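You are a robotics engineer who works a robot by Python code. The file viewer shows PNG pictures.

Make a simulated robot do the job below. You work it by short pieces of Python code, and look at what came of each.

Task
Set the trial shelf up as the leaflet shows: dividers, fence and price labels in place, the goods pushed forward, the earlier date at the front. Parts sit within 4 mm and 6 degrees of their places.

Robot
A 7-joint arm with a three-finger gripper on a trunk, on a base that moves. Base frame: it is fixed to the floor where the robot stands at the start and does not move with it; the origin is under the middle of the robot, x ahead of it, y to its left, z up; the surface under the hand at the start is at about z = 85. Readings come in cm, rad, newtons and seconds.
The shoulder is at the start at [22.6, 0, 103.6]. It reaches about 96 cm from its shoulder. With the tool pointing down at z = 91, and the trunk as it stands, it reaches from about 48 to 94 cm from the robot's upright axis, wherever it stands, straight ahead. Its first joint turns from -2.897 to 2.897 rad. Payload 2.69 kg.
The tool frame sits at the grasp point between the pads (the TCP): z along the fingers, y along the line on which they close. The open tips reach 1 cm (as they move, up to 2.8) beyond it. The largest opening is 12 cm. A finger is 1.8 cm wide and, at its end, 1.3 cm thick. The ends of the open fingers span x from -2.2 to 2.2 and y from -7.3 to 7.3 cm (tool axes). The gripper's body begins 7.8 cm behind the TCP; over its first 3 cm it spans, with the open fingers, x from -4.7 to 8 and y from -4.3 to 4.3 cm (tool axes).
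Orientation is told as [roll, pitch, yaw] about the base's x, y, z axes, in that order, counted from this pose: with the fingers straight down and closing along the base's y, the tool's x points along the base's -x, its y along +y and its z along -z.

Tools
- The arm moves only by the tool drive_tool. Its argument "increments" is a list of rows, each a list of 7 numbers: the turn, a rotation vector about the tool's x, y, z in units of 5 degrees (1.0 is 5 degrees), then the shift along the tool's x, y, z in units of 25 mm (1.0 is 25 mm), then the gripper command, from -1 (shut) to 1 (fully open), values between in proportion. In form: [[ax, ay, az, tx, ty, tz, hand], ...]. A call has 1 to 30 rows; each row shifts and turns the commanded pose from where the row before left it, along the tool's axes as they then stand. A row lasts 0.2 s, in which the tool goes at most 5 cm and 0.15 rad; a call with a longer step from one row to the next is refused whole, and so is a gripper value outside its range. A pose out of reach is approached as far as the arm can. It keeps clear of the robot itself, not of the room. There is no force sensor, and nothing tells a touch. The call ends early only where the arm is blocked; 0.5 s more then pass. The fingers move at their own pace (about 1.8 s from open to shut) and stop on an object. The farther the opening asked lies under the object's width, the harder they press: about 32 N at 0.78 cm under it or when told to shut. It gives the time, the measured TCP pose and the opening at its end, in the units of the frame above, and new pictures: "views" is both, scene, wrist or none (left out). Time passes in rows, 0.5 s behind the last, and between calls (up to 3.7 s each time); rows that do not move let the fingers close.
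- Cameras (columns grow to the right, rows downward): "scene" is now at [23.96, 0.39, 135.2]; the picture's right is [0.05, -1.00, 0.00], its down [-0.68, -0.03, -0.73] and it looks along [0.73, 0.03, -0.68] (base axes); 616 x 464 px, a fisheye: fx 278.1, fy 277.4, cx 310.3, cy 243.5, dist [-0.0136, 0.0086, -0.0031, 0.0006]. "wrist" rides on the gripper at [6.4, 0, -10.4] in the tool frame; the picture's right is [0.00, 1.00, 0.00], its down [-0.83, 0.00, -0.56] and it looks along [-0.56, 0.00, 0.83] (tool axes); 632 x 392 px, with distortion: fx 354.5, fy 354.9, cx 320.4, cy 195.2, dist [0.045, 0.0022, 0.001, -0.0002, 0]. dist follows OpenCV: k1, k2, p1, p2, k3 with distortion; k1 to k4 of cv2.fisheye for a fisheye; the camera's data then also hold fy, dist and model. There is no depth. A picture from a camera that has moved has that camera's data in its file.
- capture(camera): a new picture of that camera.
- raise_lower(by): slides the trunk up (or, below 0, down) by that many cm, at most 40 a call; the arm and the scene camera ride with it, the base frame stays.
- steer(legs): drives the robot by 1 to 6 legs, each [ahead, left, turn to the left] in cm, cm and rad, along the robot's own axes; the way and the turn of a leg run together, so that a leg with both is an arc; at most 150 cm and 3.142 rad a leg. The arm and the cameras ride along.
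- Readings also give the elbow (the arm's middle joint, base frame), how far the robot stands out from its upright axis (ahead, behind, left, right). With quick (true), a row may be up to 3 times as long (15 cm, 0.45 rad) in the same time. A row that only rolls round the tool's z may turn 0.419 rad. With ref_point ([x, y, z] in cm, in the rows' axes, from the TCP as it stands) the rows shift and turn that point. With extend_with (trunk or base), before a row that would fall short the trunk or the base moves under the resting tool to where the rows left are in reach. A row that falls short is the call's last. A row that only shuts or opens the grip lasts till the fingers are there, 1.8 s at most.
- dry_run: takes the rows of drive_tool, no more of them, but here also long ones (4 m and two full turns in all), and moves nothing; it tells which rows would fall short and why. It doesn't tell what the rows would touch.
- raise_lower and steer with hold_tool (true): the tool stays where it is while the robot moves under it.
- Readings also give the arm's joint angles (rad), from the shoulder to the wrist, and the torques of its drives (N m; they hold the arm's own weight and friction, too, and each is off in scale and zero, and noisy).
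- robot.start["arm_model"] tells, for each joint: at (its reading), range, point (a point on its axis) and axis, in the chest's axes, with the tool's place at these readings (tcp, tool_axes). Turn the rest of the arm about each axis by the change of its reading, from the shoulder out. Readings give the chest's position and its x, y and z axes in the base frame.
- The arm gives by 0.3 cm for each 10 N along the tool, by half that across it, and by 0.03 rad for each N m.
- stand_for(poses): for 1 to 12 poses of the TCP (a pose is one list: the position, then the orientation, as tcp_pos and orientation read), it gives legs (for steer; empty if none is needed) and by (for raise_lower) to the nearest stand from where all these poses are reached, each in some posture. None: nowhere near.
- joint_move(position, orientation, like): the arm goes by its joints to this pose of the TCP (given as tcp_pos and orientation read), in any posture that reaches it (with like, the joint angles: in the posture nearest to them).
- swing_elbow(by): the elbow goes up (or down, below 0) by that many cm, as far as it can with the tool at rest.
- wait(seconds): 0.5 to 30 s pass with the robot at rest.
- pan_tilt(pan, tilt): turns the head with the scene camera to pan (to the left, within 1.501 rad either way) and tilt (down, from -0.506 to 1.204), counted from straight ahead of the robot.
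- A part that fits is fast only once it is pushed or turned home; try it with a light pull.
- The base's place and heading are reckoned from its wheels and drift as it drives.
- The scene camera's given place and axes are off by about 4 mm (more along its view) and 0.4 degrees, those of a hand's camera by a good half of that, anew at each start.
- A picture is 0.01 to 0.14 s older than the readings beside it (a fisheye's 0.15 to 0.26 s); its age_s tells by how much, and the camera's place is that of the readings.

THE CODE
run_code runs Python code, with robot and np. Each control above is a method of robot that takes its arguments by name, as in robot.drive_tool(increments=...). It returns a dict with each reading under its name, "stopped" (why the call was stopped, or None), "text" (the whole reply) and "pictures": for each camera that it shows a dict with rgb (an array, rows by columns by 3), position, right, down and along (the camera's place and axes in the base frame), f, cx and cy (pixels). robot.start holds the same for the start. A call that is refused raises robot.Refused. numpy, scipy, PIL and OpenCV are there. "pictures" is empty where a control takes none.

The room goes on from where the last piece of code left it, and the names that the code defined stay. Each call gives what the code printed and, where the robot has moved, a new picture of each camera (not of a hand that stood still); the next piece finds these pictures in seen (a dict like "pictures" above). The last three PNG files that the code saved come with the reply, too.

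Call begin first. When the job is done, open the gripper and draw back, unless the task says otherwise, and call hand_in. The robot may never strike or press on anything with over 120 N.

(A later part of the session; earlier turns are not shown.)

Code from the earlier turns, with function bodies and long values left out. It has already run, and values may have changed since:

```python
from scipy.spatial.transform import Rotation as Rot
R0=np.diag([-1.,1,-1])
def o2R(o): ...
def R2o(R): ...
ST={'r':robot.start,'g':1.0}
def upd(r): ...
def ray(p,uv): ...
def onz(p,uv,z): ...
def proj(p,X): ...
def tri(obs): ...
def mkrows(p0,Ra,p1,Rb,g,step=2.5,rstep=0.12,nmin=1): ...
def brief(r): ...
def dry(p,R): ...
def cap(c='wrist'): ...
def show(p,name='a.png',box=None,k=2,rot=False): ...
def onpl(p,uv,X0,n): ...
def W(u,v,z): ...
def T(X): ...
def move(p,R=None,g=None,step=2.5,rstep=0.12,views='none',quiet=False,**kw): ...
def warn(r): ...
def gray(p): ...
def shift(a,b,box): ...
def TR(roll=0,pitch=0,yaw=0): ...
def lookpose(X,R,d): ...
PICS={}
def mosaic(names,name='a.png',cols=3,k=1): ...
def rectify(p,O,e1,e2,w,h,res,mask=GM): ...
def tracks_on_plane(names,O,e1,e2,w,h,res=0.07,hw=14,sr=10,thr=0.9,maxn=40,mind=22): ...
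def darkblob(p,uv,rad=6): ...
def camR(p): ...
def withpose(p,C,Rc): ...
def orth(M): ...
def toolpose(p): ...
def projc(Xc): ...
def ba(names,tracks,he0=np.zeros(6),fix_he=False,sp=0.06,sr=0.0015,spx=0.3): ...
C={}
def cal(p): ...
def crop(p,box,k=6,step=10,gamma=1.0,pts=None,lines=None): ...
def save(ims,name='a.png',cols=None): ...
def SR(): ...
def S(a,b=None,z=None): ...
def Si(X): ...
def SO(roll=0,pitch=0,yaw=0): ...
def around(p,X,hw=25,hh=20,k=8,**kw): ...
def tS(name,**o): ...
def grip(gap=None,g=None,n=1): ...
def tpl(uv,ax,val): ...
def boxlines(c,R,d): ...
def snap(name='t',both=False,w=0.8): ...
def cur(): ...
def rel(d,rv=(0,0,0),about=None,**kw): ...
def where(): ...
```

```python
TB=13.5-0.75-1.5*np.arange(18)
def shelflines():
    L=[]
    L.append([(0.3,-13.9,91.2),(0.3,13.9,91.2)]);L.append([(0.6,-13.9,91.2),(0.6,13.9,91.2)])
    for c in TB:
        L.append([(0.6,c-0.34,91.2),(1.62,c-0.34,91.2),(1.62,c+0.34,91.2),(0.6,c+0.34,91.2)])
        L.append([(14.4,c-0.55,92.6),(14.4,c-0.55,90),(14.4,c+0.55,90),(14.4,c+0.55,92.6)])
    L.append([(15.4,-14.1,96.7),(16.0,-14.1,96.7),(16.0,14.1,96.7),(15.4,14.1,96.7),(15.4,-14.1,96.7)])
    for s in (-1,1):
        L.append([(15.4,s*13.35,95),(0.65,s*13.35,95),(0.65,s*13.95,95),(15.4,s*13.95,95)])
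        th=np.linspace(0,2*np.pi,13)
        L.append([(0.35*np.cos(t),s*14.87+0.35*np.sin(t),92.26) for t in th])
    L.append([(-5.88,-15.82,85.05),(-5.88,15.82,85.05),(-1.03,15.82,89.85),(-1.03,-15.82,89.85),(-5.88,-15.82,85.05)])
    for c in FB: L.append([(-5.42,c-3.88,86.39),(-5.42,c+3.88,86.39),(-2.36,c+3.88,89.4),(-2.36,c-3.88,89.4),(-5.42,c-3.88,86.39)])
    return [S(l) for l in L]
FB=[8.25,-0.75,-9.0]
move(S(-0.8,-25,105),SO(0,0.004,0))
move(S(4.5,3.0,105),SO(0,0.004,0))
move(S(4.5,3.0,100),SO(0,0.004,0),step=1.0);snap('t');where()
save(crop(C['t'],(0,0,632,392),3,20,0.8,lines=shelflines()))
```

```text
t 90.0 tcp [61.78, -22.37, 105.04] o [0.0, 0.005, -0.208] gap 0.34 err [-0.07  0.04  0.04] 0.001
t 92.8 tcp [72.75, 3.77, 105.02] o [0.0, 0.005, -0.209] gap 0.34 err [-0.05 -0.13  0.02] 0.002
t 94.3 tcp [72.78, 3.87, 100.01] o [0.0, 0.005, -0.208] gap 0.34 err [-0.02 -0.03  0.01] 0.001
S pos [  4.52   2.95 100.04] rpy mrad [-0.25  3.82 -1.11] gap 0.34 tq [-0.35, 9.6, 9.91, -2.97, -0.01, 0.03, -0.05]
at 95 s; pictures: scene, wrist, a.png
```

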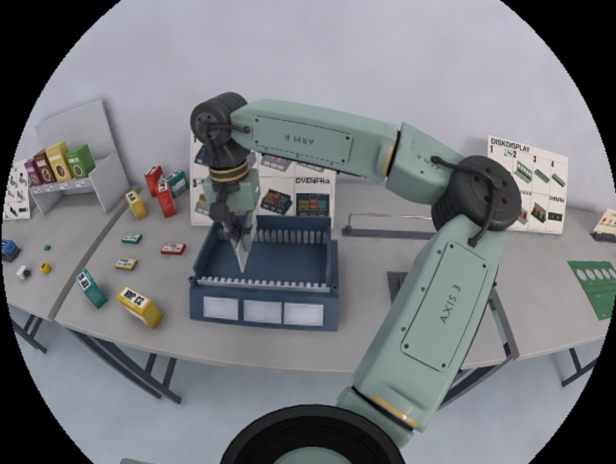

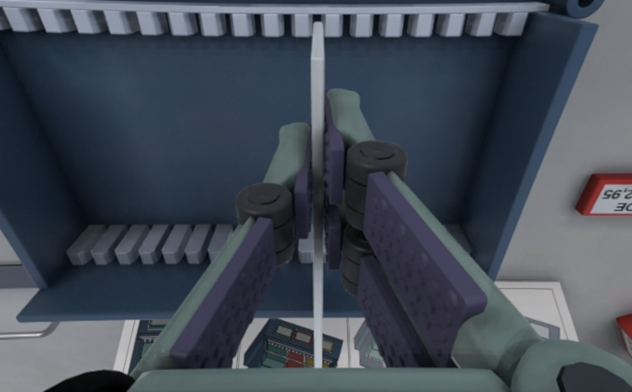

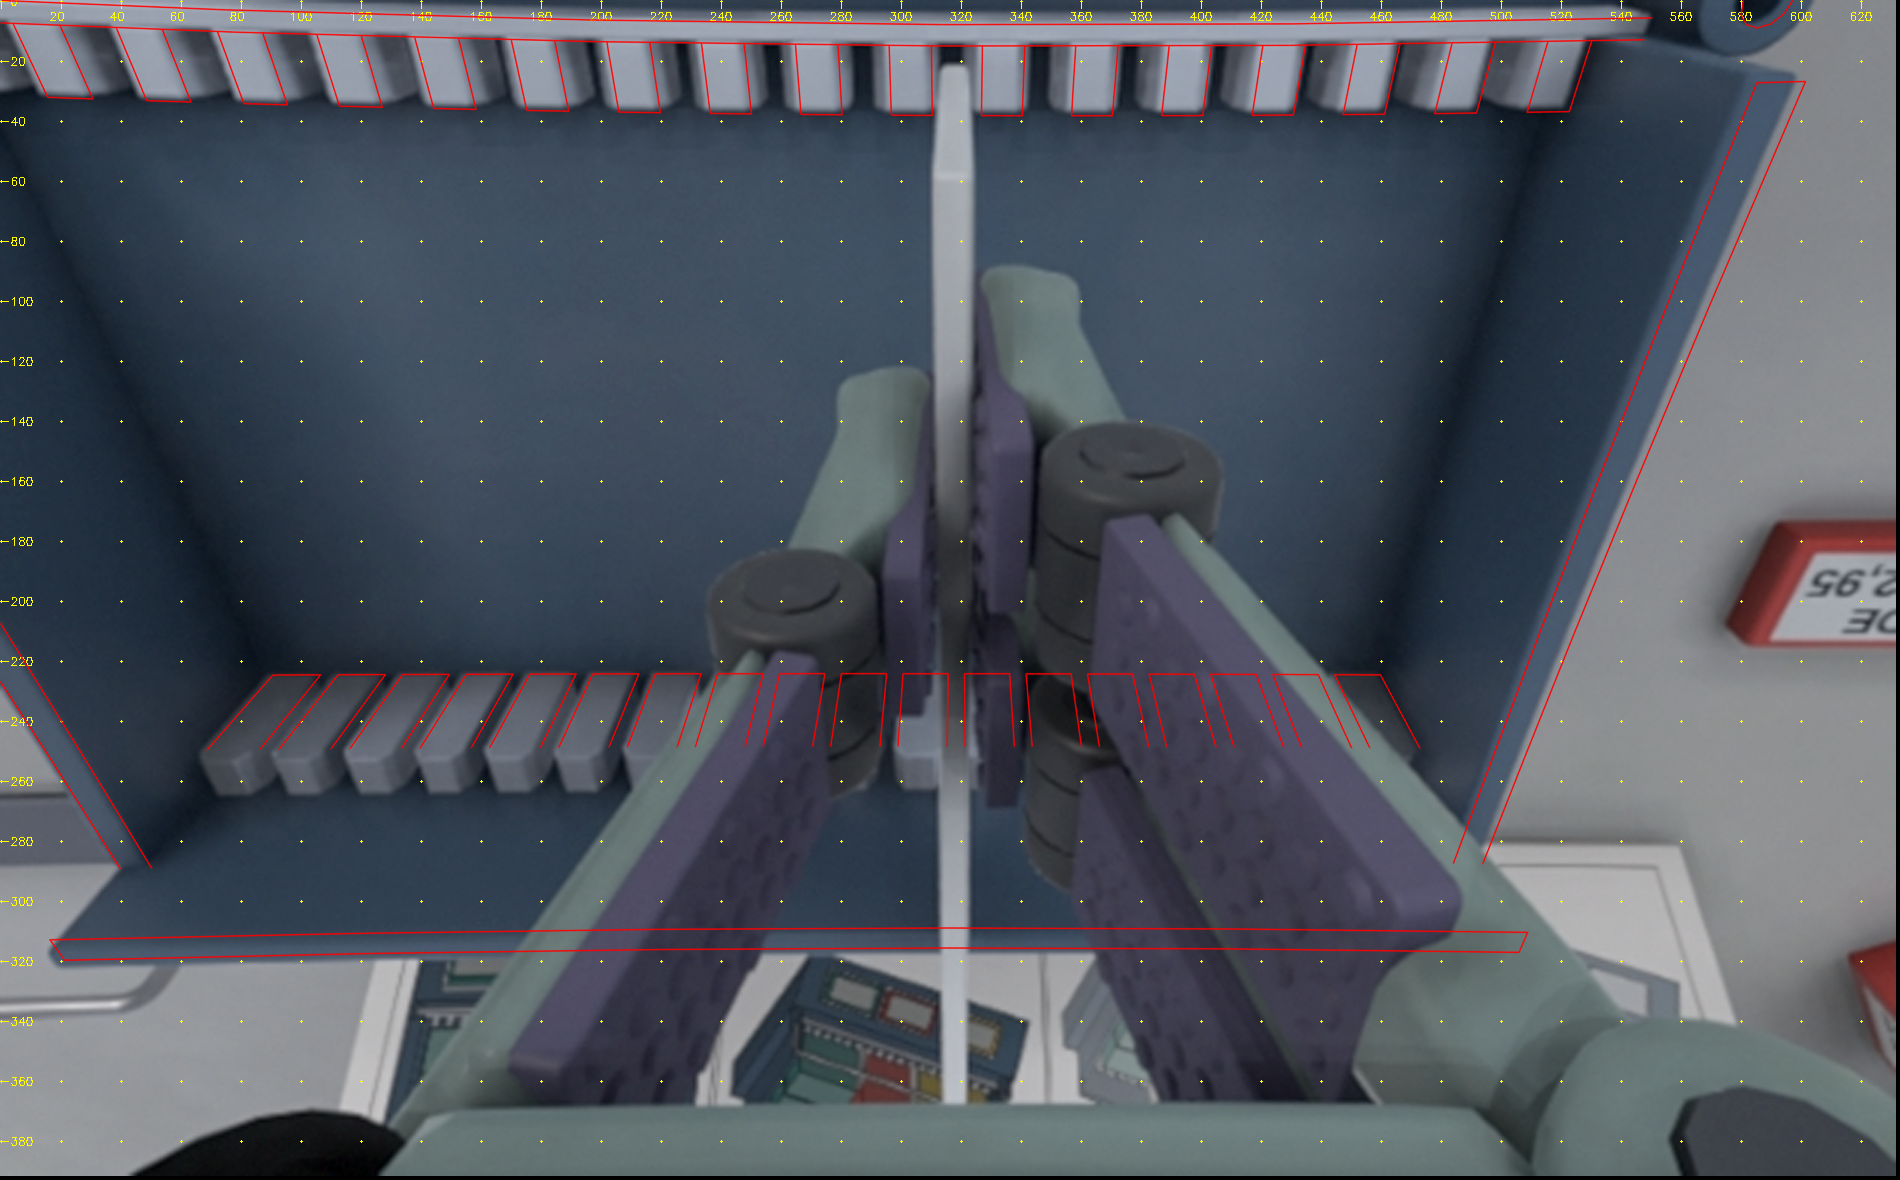

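```python
rel((0.1,0.03,-1.2),step=0.4);snap('t');where()
rel((0.1,0,-1.7),step=0.3);snap('t2');where()
save([crop(C[n],(260,0,380,70),8,10,0.9) for n in ('t','t2')]+[crop(C[n],(260,220,380,380),8,10,0.7) for n in ('t','t2')],cols=2)
```

```text
t 96.2 tcp [72.99, 4.0, 98.81] o [0.0, 0.005, -0.208] gap 0.34 err [ 0.08  0.14 -0.03] 0.001
S pos [ 4.72  3.05 98.82] rpy mrad [ 1.25  3.63 -1.7 ] gap 0.34 tq [-0.35, 9.85, 10.09, -2.83, -0.01, 0.04, -0.07]
t 98.8 tcp [72.96, 3.94, 97.09] o [0.004, 0.005, -0.208] gap 0.34 err [-0.16  0.05 -0.03] 0.003
S pos [ 4.67  3.02 97.07] rpy mrad [ 3.76  4.61 -0.3 ] gap 0.34 tq [-0.88, 9.53, 10.52, -2.51, 0.11, -0.3, -0.27]
at 100 s; pictures: scene, wrist
```

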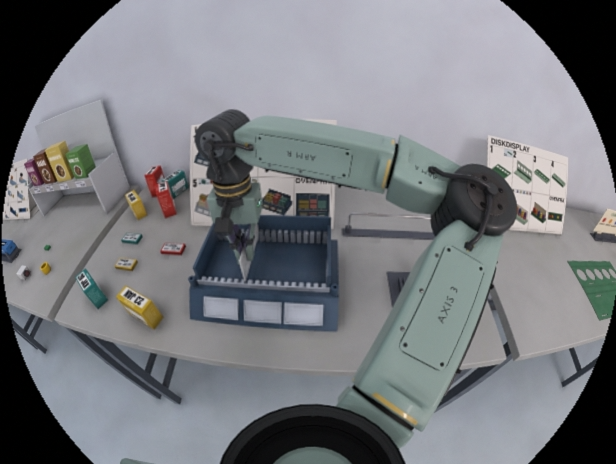

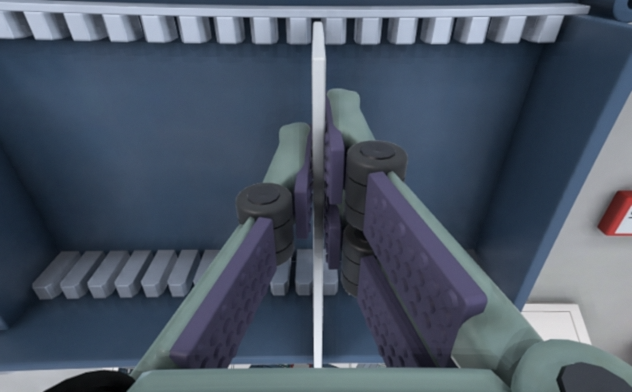

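View /workdir/runs/start0/a.png

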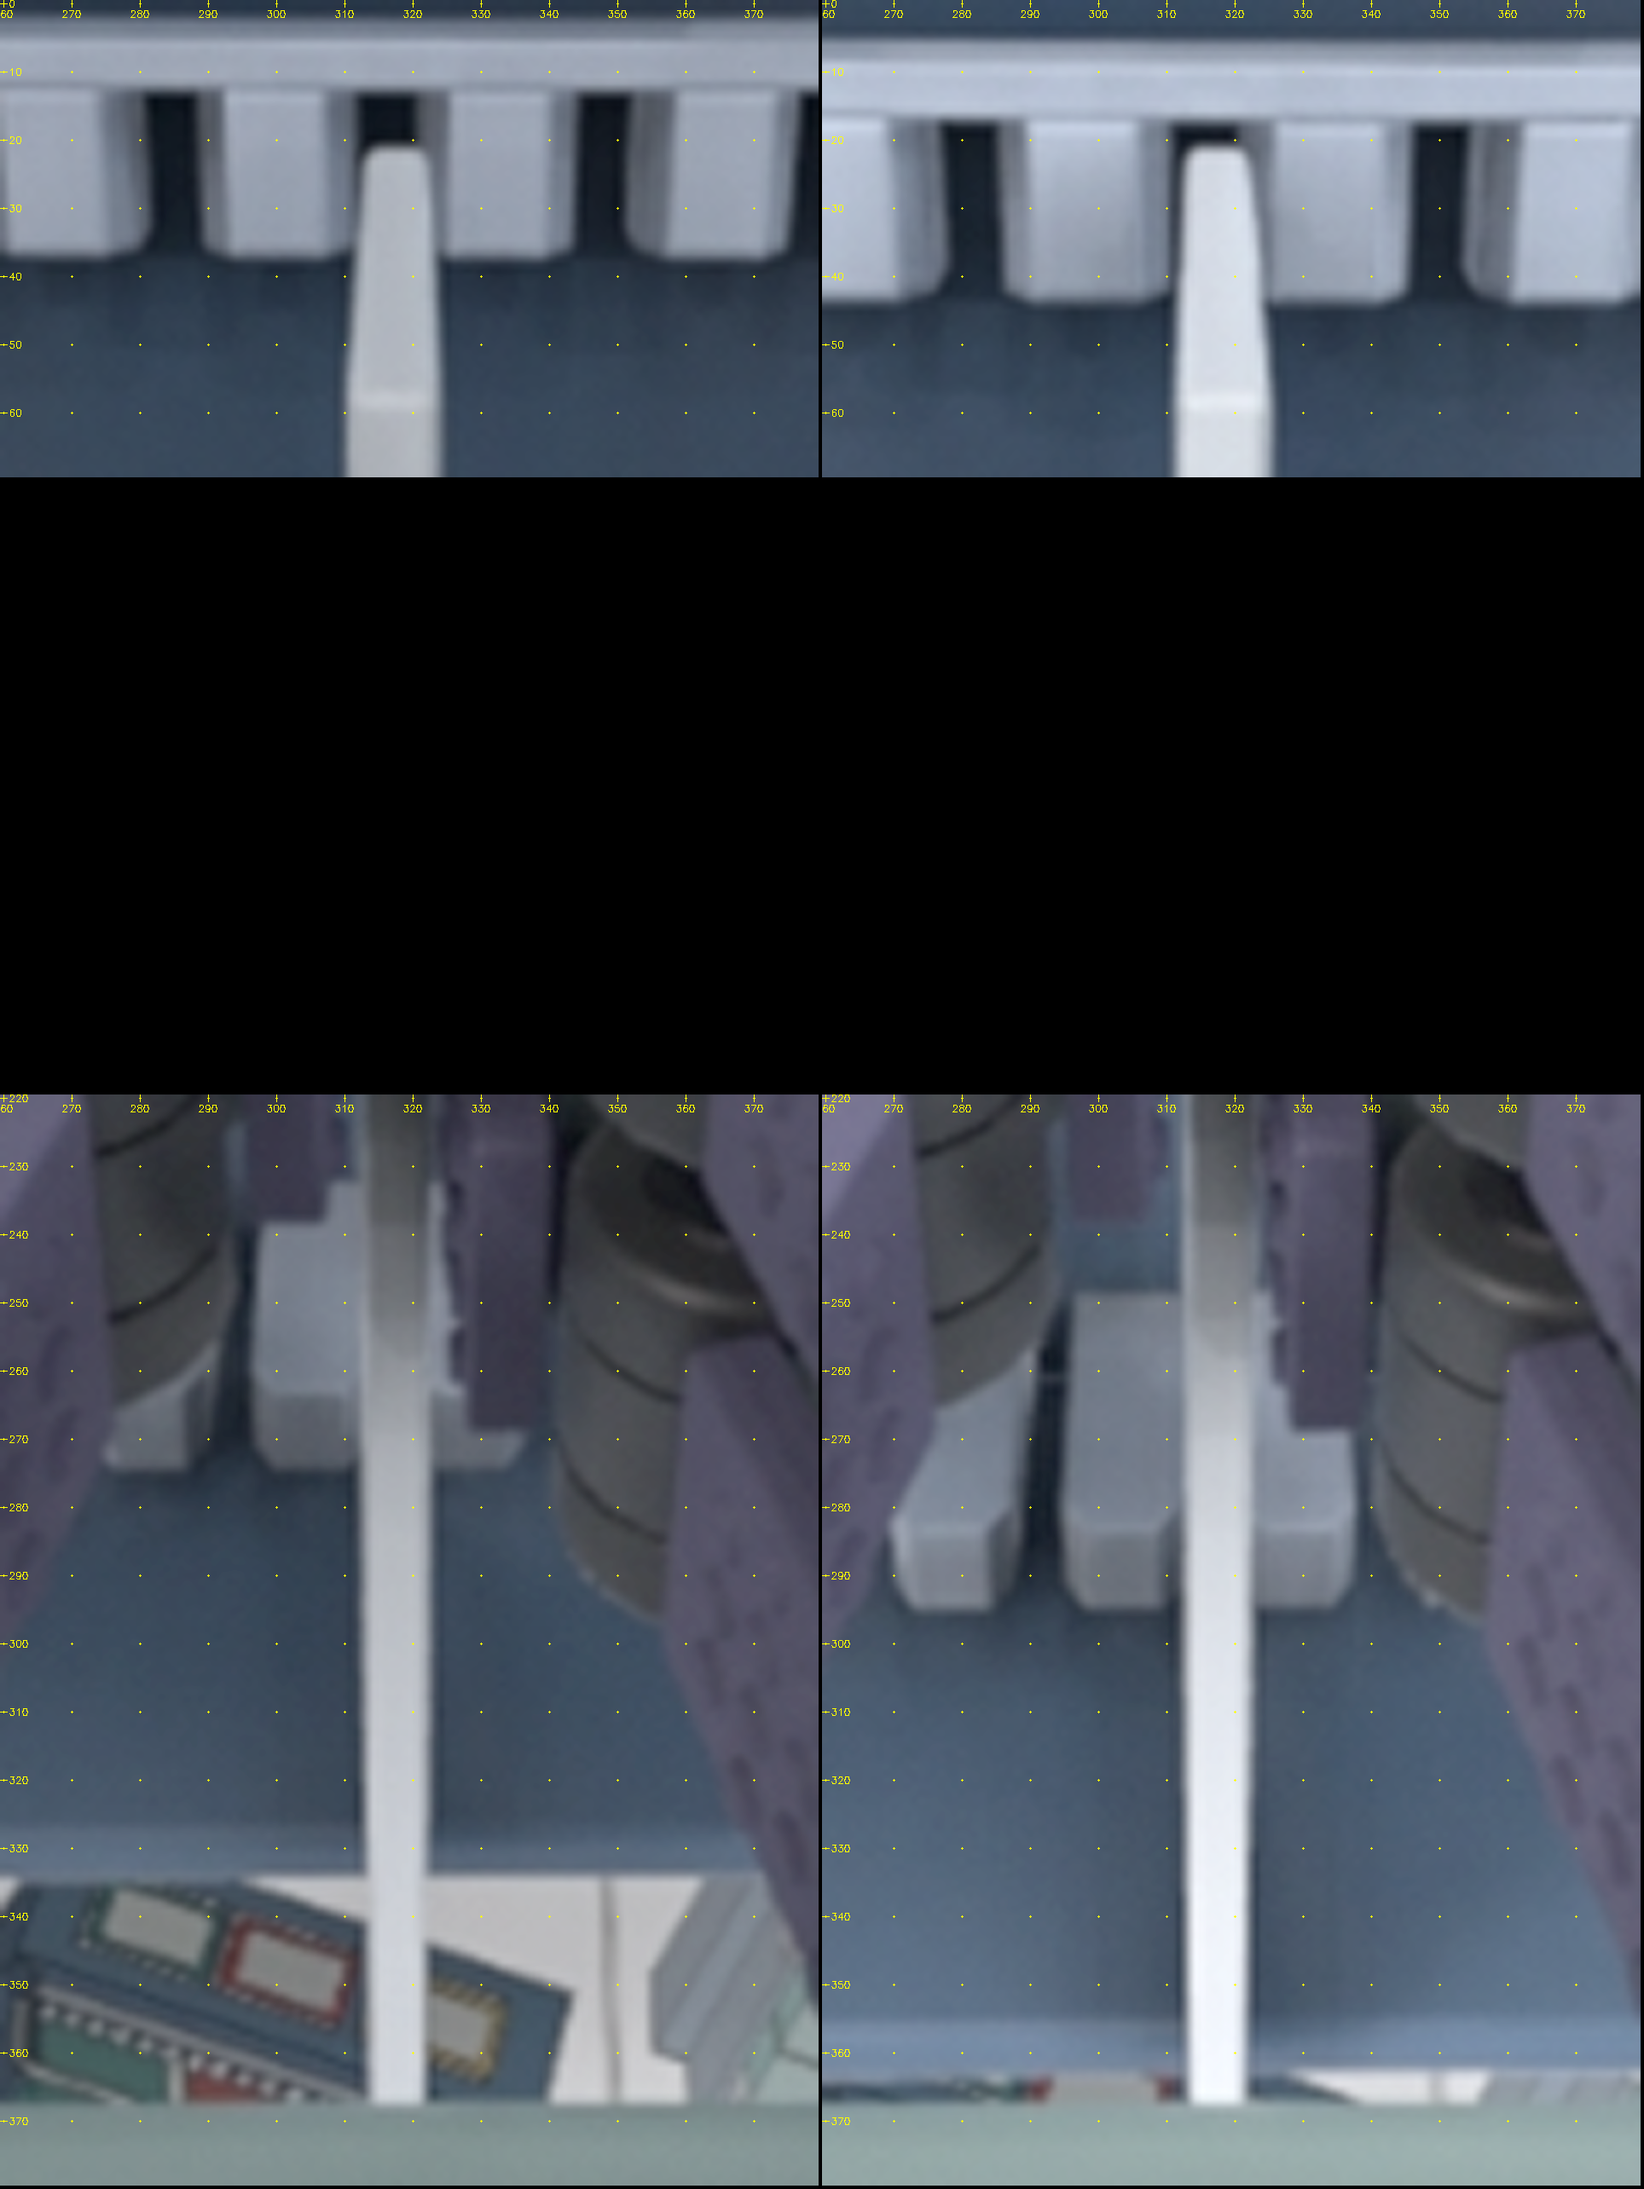

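```python
AM=robot.start['arm_model']
def fk(q,r=None):
    r=r or ST['r']
    Rm=np.eye(3);tm=np.zeros(3);pts=[];axs=[]
    for i in range(7):
        p=Rm@np.array(AM['point'][i])+tm;a=Rm@np.array(AM['axis'][i]);a/=np.linalg.norm(a);pts.append(p);axs.append(a)
        Q=Rot.from_rotvec(a*(q[i]-AM['at'][i])).as_matrix();Rm=Q@Rm;tm=Q@(tm-p)+p
    Cm=np.array(r['chest axes']).T;c=np.array(r['chest position'])
    return Cm@(Rm@np.array(AM['tcp'])+tm)+c,np.array(pts)@Cm.T+c,np.array(axs)@Cm.T
def tq(n=4):
    v=[]
    for i in range(n): v.append(upd(robot.wait(seconds=0.5))['joint torques'])
    return np.mean(v,0)
def force(t0,t1=None):
    t1=np.array(ST['r']['joint torques']) if t1 is None else t1
    tcp,pts,axs=fk(ST['r']['joint angles'])
    J=np.hstack([np.cross(axs,(tcp-pts)/100),axs])
    F=-np.linalg.lstsq(J,t1-np.array(t0),rcond=None)[0]
    print('force on tool (S axes) N',SR().T@F[:3],'torque',SR().T@F[3:]);return SR().T@F[:3]
print(fk(ST['r']['joint angles'])[0],ST['r']['tcp_pos'])
T0=[-0.35, 9.85, 10.09, -2.83, -0.01, 0.04, -0.07]
force(T0)
rel((0.02,-0.06,0));snap('t');force(T0)
rel((0,0,-0.8),step=0.2);snap('t2');where();force(T0)
save([crop(C[n],(260,0,380,70),7,10,0.9) for n in ('t','t2')],cols=2)
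```

```text
[73.04  3.9  97.23] [72.96, 3.95, 97.1]
force on tool (S axes) N [ 0.63 -0.46  0.24] torque [-0.33  0.1  -0.23]
t 99.9 tcp [72.96, 3.94, 97.1] o [0.004, 0.005, -0.206] gap 0.34 err [-0.02  0.12  0.03] 0.002
force on tool (S axes) N [ 0.6  -0.2   0.14] torque [-0.26  0.11 -0.15]
t 101.8 tcp [73.01, 3.85, 96.32] o [0.008, 0.003, -0.204] gap 0.34 err [ 0.04 -0.01  0.05] 0.005
S pos [ 4.78  2.94 96.34] rpy mrad [6.91 5.23 3.53] gap 0.34 tq [-0.51, 9.7, 10.45, -2.57, 0.0, -0.06, -0.12]
force on tool (S axes) N [ 0.92  0.23 -0.02] torque [-0.26  0.2  -0.09]
at 103 s; pictures: scene, wrist, a.png
```

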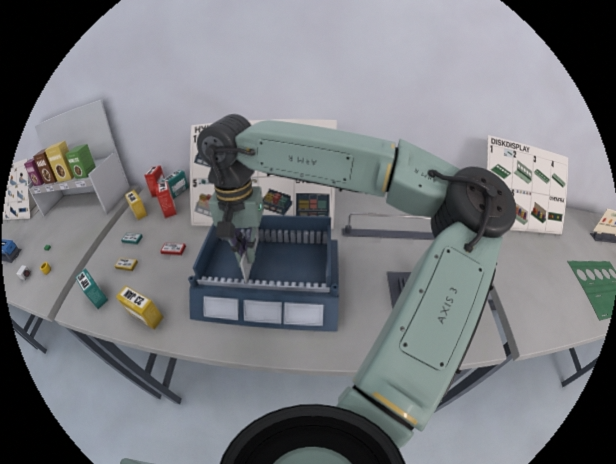

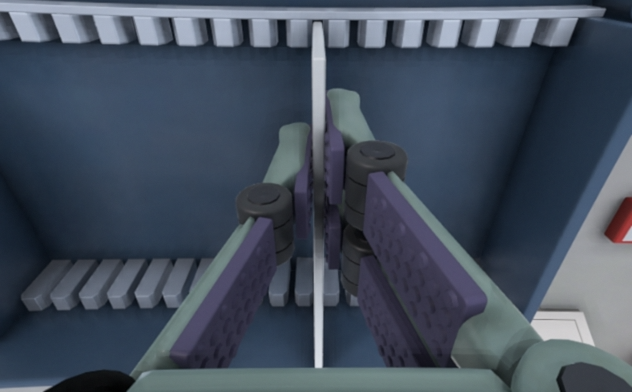

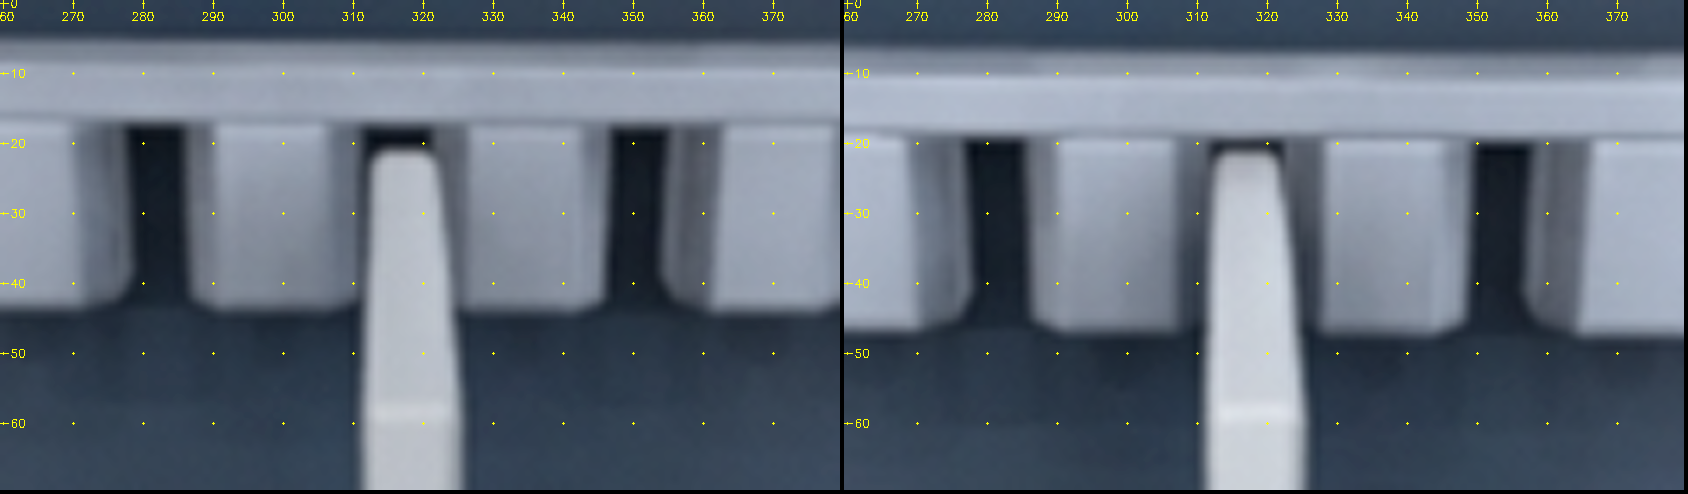

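```python
for dz in (-0.5,-0.3,-0.2):
    rel((0,0,dz),step=0.2,quiet=True);snap('t',w=0.5);where();F=force(T0)
    if F[2]>6: break
save(crop(C['t'],(160,0,480,392),3,20,0.9))
```

```text
S pos [ 4.85  3.   95.89] rpy mrad [4.79 2.56 0.53] gap 0.34 tq [-0.88, 9.63, 10.38, -2.59, 0.15, -0.26, -0.26]
force on tool (S axes) N [ 0.28 -0.73  0.11] torque [-0.18 -0.02 -0.2 ]
S pos [ 4.78  2.98 95.48] rpy mrad [7.26 2.3  1.22] gap 0.34 tq [-0.72, 9.59, 10.31, -2.75, 0.08, -0.11, -0.16]
force on tool (S axes) N [-0.04 -0.59  0.02] torque [-0.12 -0.09 -0.12]
S pos [ 4.84  2.9  95.35] rpy mrad [7.01 3.15 1.62] gap 0.34 tq [-0.57, 9.64, 10.35, -2.61, 0.08, -0.05, -0.14]
force on tool (S axes) N [ 0.62 -0.01 -0.01] torque [-0.2   0.05 -0.1 ]
at 106 s; pictures: scene, wrist, a.png
```

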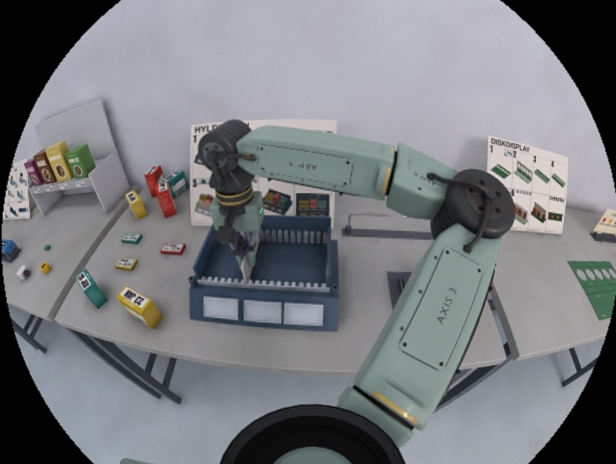

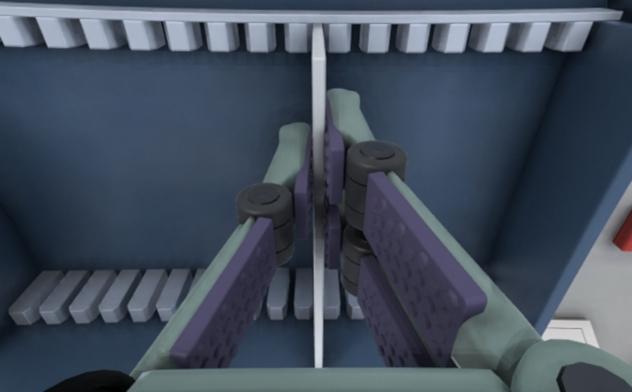

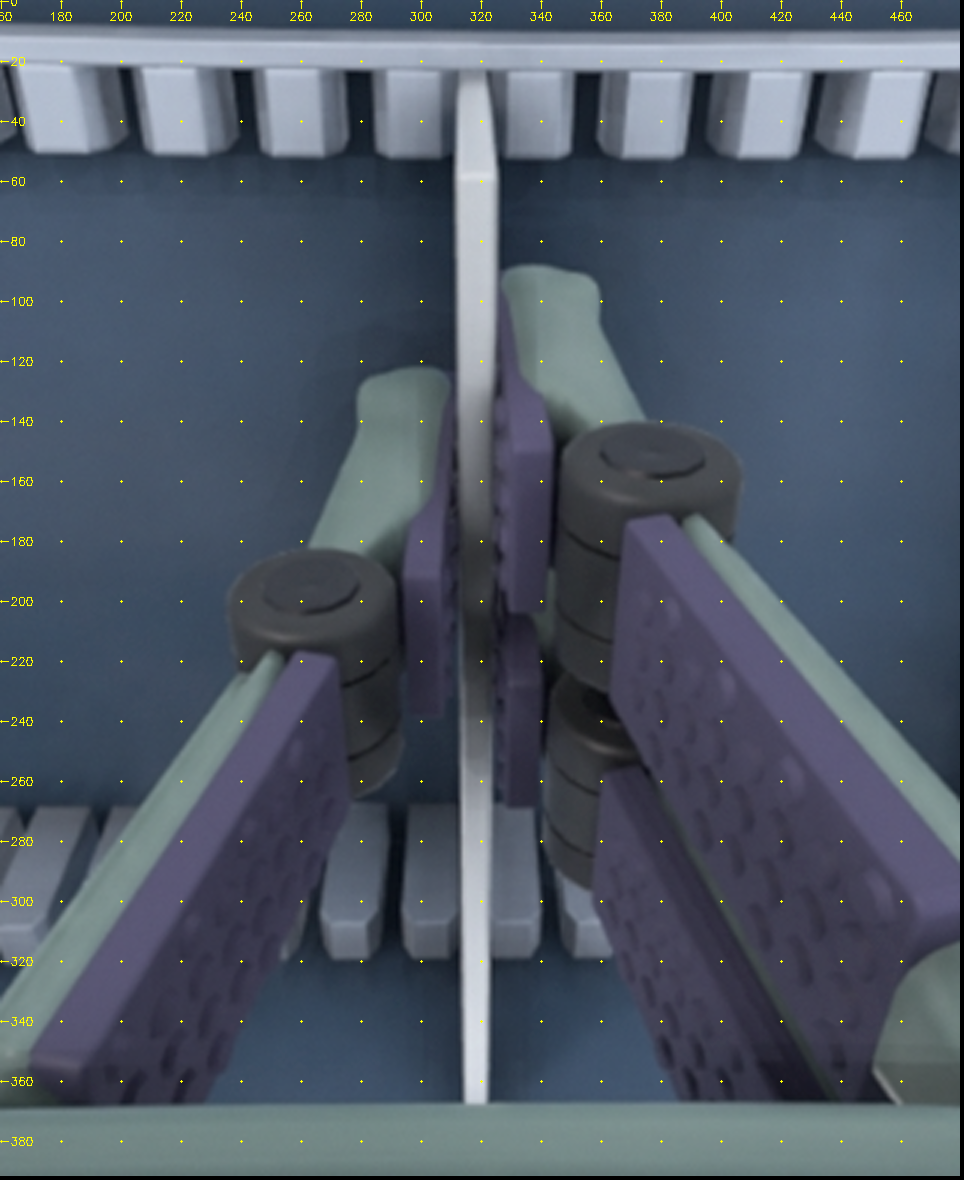

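```python
def press(T0,step=0.15,n=5,lim=6,d=(0,0,-1)):
    d=np.array(d,float)
    for i in range(n):
        rel(d*step,step=0.2,quiet=True);snap('t',w=0.5);where();F=force(T0)
        if -F@d>lim: break
press(T0,0.15,5,7)
```

```text
S pos [ 4.86  2.97 95.35] rpy mrad [7.52 2.91 2.16] gap 0.34 tq [-0.41, 9.35, 9.24, -2.19, 0.09, -0.02, -0.13]
force on tool (S axes) N [0.91 0.27 2.7 ] torque [-0.1   0.15 -0.04]
S pos [ 4.86  2.97 95.35] rpy mrad [7.72 2.84 2.16] gap 0.34 tq [-0.54, 9.1, 8.35, -1.97, 0.09, -0.02, -0.12]
force on tool (S axes) N [ 0.51 -0.36  4.8 ] torque [0.13 0.09 0.  ]
S pos [ 4.83  3.02 95.32] rpy mrad [5.9  4.06 2.47] gap 0.34 tq [-1.02, 8.51, 6.97, -1.47, 0.19, -0.4, -0.1]
force on tool (S axes) N [ 0.31 -1.99  8.84] torque [0.32 0.1  0.09]
at 109 s; pictures: scene, wrist
```

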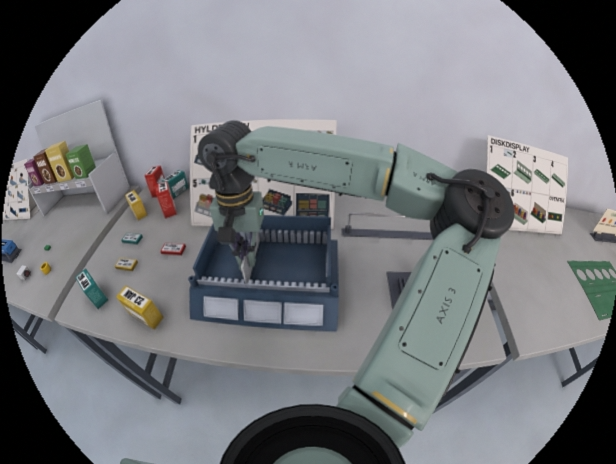

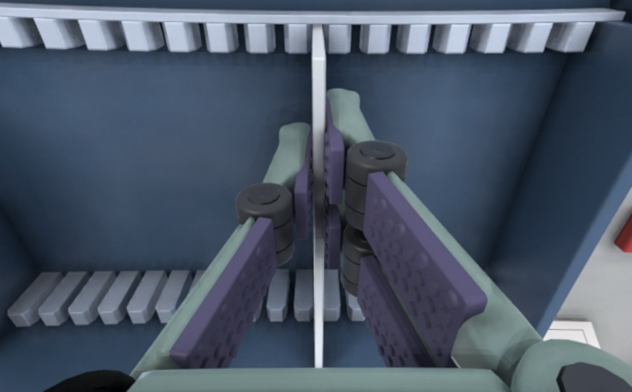

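```python
rel((0,0,-0.35),step=0.2,quiet=True);snap('t',w=0.5);where();force(T0)
rel((0,0,0.8),step=0.2,quiet=True);snap('t',w=0.5);where();force(T0)
rel((0,0,0.25),step=0.2,quiet=True);snap('t',w=0.5);where();force(T0)
```

```text
S pos [ 4.83  3.02 95.31] rpy mrad [5.26 2.88 0.46] gap 0.34 tq [-1.08, 7.51, 4.57, -0.72, 0.22, -0.44, -0.15]
force on tool (S axes) N [-0.17 -2.45 15.  ] torque [0.56 0.03 0.11]
t 111.1 tcp [73.23, 3.75, 95.16] o [0.006, 0.004, -0.205] gap 0.34 err [ 0.11 -0.1  -0.95] 0.002
S pos [ 4.91  2.97 95.21] rpy mrad [6.76 3.44 2.56] gap 0.34 tq [-0.57, 9.71, 10.3, -2.36, 0.05, -0.08, -0.1]
force on tool (S axes) N [1.44 0.14 0.4 ] torque [-0.22  0.29 -0.05]
S pos [ 4.74  3.09 95.55] rpy mrad [6.35 3.63 2.09] gap 0.34 tq [-0.51, 9.59, 10.47, -2.48, -0.09, -0.2, -0.2]
force on tool (S axes) N [0.99 0.46 0.47] torque [-0.43  0.33 -0.17]
at 113 s; pictures: scene, wrist
```

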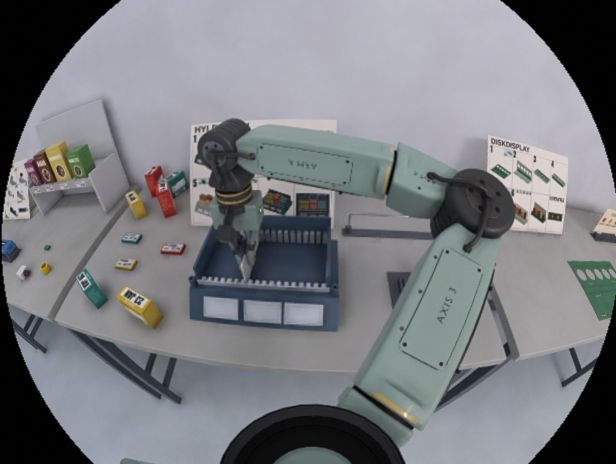

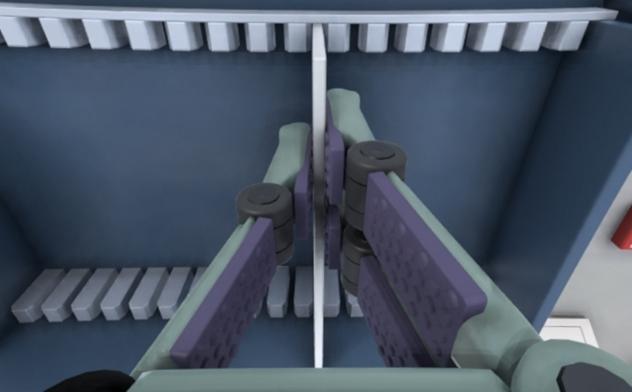

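```python
rel((0,0,-0.35),step=0.2,quiet=True);snap('t',w=0.5);where();force(T0)
grip(2.5)
rel((0,0,9),step=1.5);snap('i1')
move(S(0,-30,104),SO())
move(S(-0.8,-37.03,102),SO())
move(S(-0.8,-37.03,95.5),SO(),step=1.2);snap('t');where()
save([crop(C['i1'],(200,0,440,392),3,20,0.9,lines=boxlines(S(8,3,92.85),SR(),(14.6,0.35,6.0))),crop(C['t'],(200,0,440,392),3,20,0.9,lines=boxlines(S(2.3,-37.03,88.25),SR(),(14.6,0.35,6.0)))])
```

```text
S pos [ 4.77  2.96 95.29] rpy mrad [6.72 2.47 2.12] gap 0.34 tq [-0.48, 9.49, 9.63, -2.24, 0.13, -0.02, -0.13]
force on tool (S axes) N [1.14 0.23 1.73] torque [-0.13  0.15 -0.05]
gap 2.49 tcp [ 4.87  2.92 95.19]
t 116.8 tcp [73.14, 3.88, 104.22] o [0.007, 0.003, -0.205] gap 2.49 err [-0.01  0.13  0.03] 0.0
t 120.9 tcp [61.83, -27.45, 104.08] o [-0.001, 0.002, -0.205] gap 2.49 err [0.22 0.01 0.08] 0.003
t 122.0 tcp [59.16, -34.07, 102.2] o [-0.004, 0.001, -0.203] gap 2.49 err [-0.22  0.11  0.2 ] 0.006
t 123.5 tcp [59.44, -34.34, 95.47] o [0.004, 0.002, -0.214] gap 2.49 err [ 0.06 -0.16 -0.03] 0.008
S pos [ -0.71 -37.13  95.53] rpy mrad [ 2.83  0.41 -5.55] gap 2.49 tq [-0.43, 10.26, 10.26, -1.91, 0.0, 0.05, -0.06]
at 124 s; pictures: scene, wrist, a.png
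```

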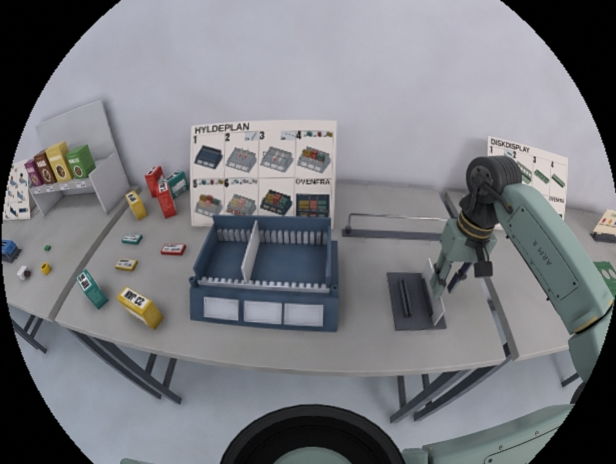

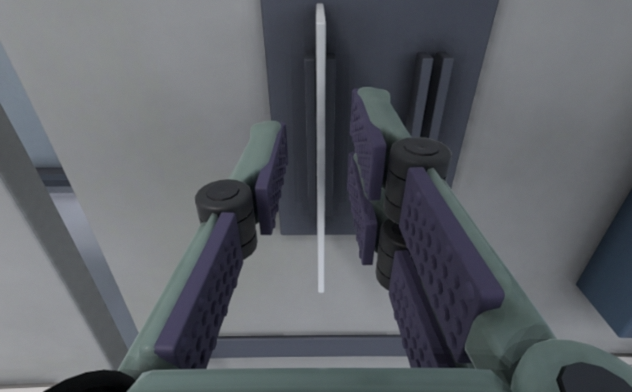

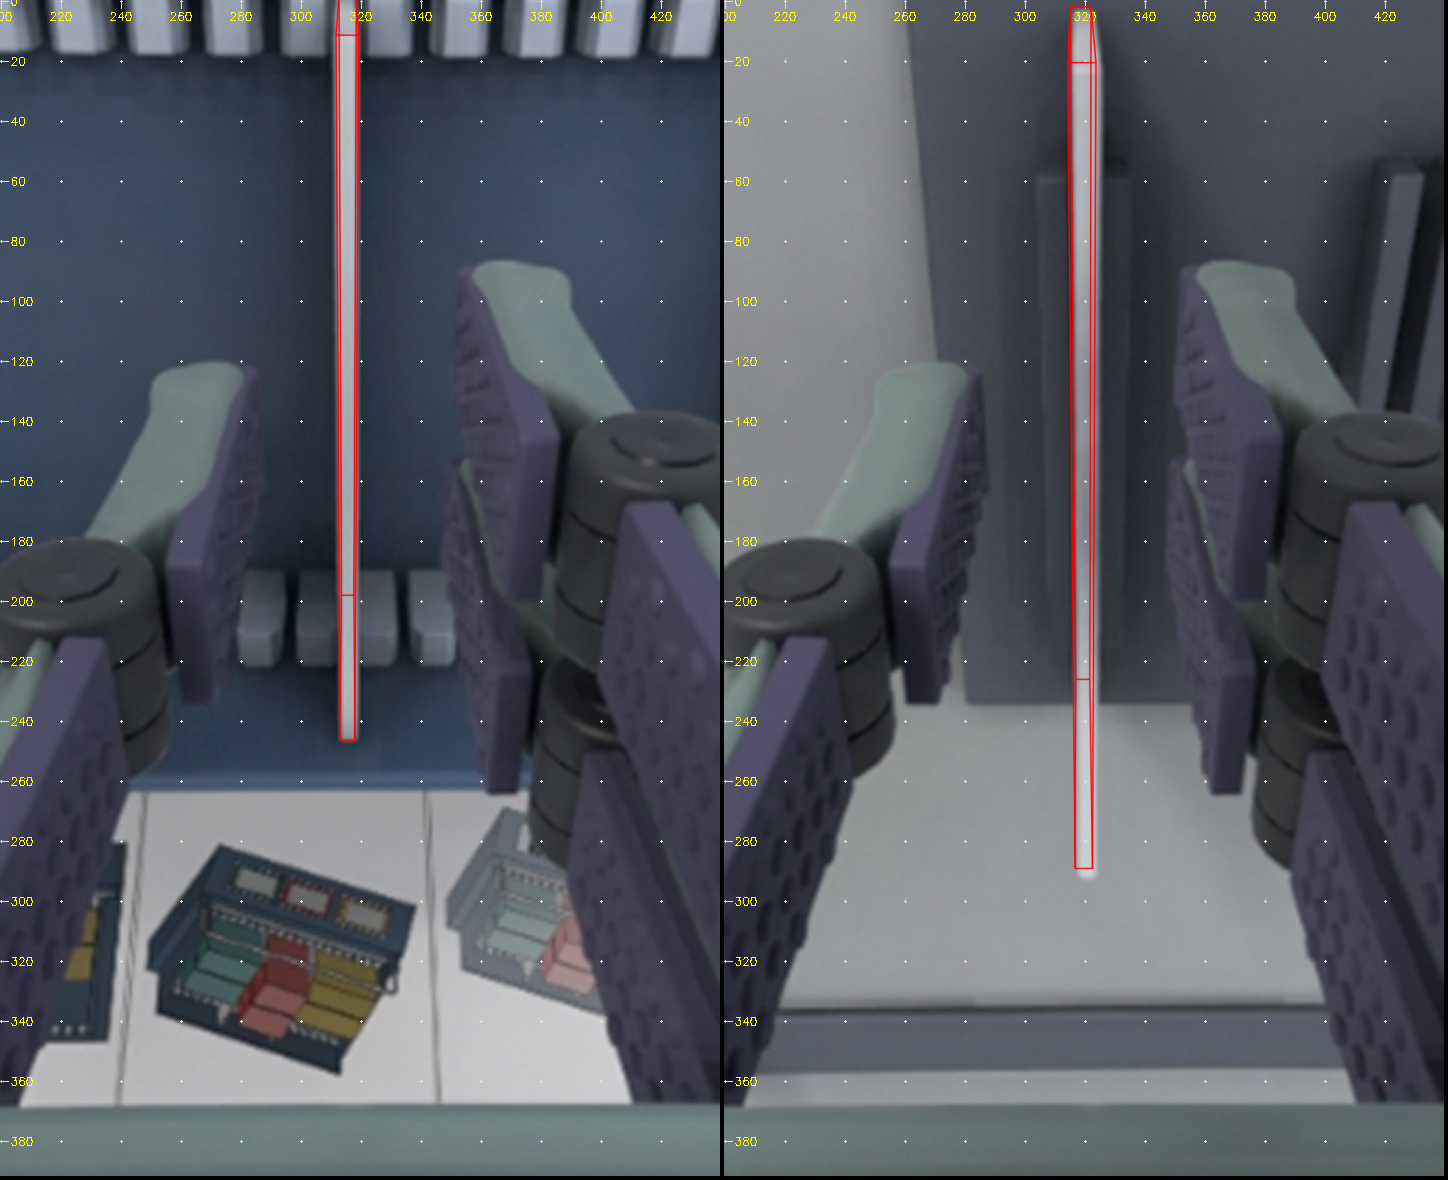

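```python
meas=cur
CMD={}
def sync(gain=1.0):
    p,R=meas()
    if 'p' not in CMD or gain>=1: CMD['p'],CMD['R']=p,R;return
    CMD['p']=CMD['p']+gain*(p-CMD['p'])
    CMD['R']=Rot.from_rotvec(gain*Rot.from_matrix(R@CMD['R'].T).as_rotvec()).as_matrix()@CMD['R']
sync()
def move(p,R=None,g=None,step=2.5,rstep=0.12,views='none',quiet=True,**kw):
    p0,Ra=CMD['p'],CMD['R']
    if R is None: R=Ra
    R=np.array(R,float);p=np.array(p,float)
    if R.shape==(3,): R=o2R(R)
    if g is None: g=ST['g']
    ST['g']=g
    rows=mkrows(p0,Ra,p,R,g,step,rstep);bad=False
    while rows:
        ch,rows=rows[:30],rows[30:]
        r=upd(robot.drive_tool(increments=ch,views=views if not rows else 'none',**kw))
        bad=warn(r)
        if bad: break
    p1,R1=meas();e=p1-p;er=np.linalg.norm(Rot.from_matrix(R1.T@R).as_rotvec())
    if bad:
        upd(robot.wait(seconds=0.5));sync();print('now at',Si(CMD['p']),r['joint angles']);raise RuntimeError('move fell short')
    CMD['p'],CMD['R']=p,R
    if not quiet or np.linalg.norm(e)>0.5: print('t',r['clock'],'S',Si(p1),'gap',r['finger_gap'],'err',e,round(er,3))
    return r
def rel(d,rv=(0,0,0),about=None,**kw):
    p,R=CMD['p'],CMD['R'];Q=Rot.from_rotvec(SR()@np.array(rv,float)).as_matrix()
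    q=p if about is None else about+Q@(p-about)
    return move(q+SR()@np.array(d,float),Q@R,**kw)
def where():
    p,R=meas();print('S pos',Si(p),'rpy mrad',Rot.from_matrix(SR().T@R@R0.T).as_euler('xyz')*1000,'cmd err',SR().T@(p-CMD['p']),SR().T@Rot.from_matrix(R@CMD['R'].T).as_rotvec()*1000,'gap',ST['r']['finger_gap'])
def look(name='t',gain=0.4,both=False,w=0.8):
    p=snap(name,both,w);where();sync(gain);return p
def dry(p,R):
    R=np.array(R,float)
    rows=mkrows(CMD['p'],CMD['R'],np.array(p,float),R,ST['g'],5,0.15)
    print(robot.dry_run(increments=rows[:30])['text'])
move(S(-0.75,-37.0,90.8),SO(),step=1.0);look()
save(crop(C['t'],(270,0,370,392),3,20,0.9))
print(np.round(gray(C['t'])[70,305:330]),np.round(gray(C['t'])[350,308:328]))
```

```text
S pos [ -0.69 -37.08  90.65] rpy mrad [-5.68 -0.26  3.41] cmd err [ 0.06 -0.08 -0.15] [-5.68 -0.27  3.41] gap 2.49
[ 43.  42.  41.  41.  40.  38.  52. 102. 151. 162. 164. 164. 163. 163. 163. 162. 161. 161. 160. 149. 129.  82.  37.  27.  28.] [148. 147. 148. 147. 145. 152. 184. 196. 201. 201. 201. 200. 196. 178. 151. 146. 147. 147. 148. 150.]
at 127 s; pictures: scene, wrist, a.png
```

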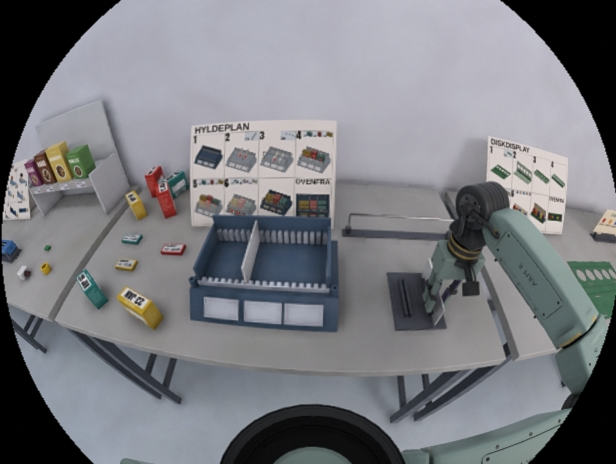

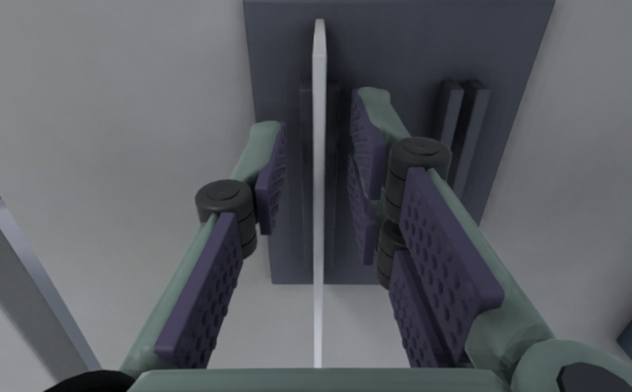

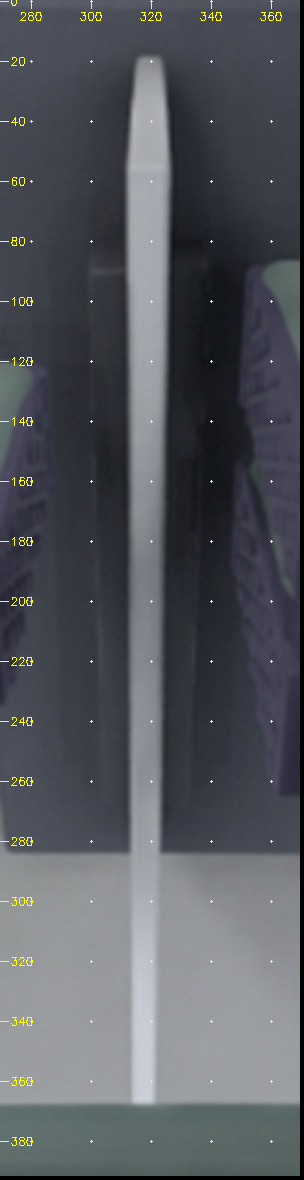

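```python
grip(0.9);grip(0);look('h0',0)
rel((0,0,3),step=0.6);rel((0,0,11),step=1.5);look('h2')
move(S(4.55,-4.5,105),SO());look()
move(S(4.55,-4.5,99),SO(),step=1.0);look();T0=tq(2)
save([crop(C['t'],(0,0,632,392),3,20,0.8,lines=shelflines())])
save([crop(C[n],(290,0,350,80),8,10,0.9) for n in ('h1','h2','t')],'b.png')
```

```text
gap 0.78 tcp [ -0.67 -37.03  90.63]
gap 0.38 tcp [ -0.67 -37.03  90.62]
S pos [ -0.69 -37.08  90.64] rpy mrad [-5.65  0.97  3.4 ] cmd err [ 0.03 -0.05 -0.1 ] [-3.38  1.07  2.04] gap 0.38
S pos [ -0.84 -36.99 104.63] rpy mrad [-5.02  1.05  4.16] cmd err [-0.12  0.04 -0.11] [-2.75  1.15  2.8 ] gap 0.38
S pos [  4.52  -4.59 105.05] rpy mrad [ 1.24 -6.45 -0.19] cmd err [-0.03 -0.09  0.05] [ 1.24 -6.45 -0.18] gap 0.38
S pos [ 4.63 -4.56 99.  ] rpy mrad [ 1.26  3.63 -1.23] cmd err [ 0.08 -0.06 -0.  ] [ 1.26  3.63 -1.23] gap 0.38
at 141 s; pictures: scene, wrist, a.png, b.png
```

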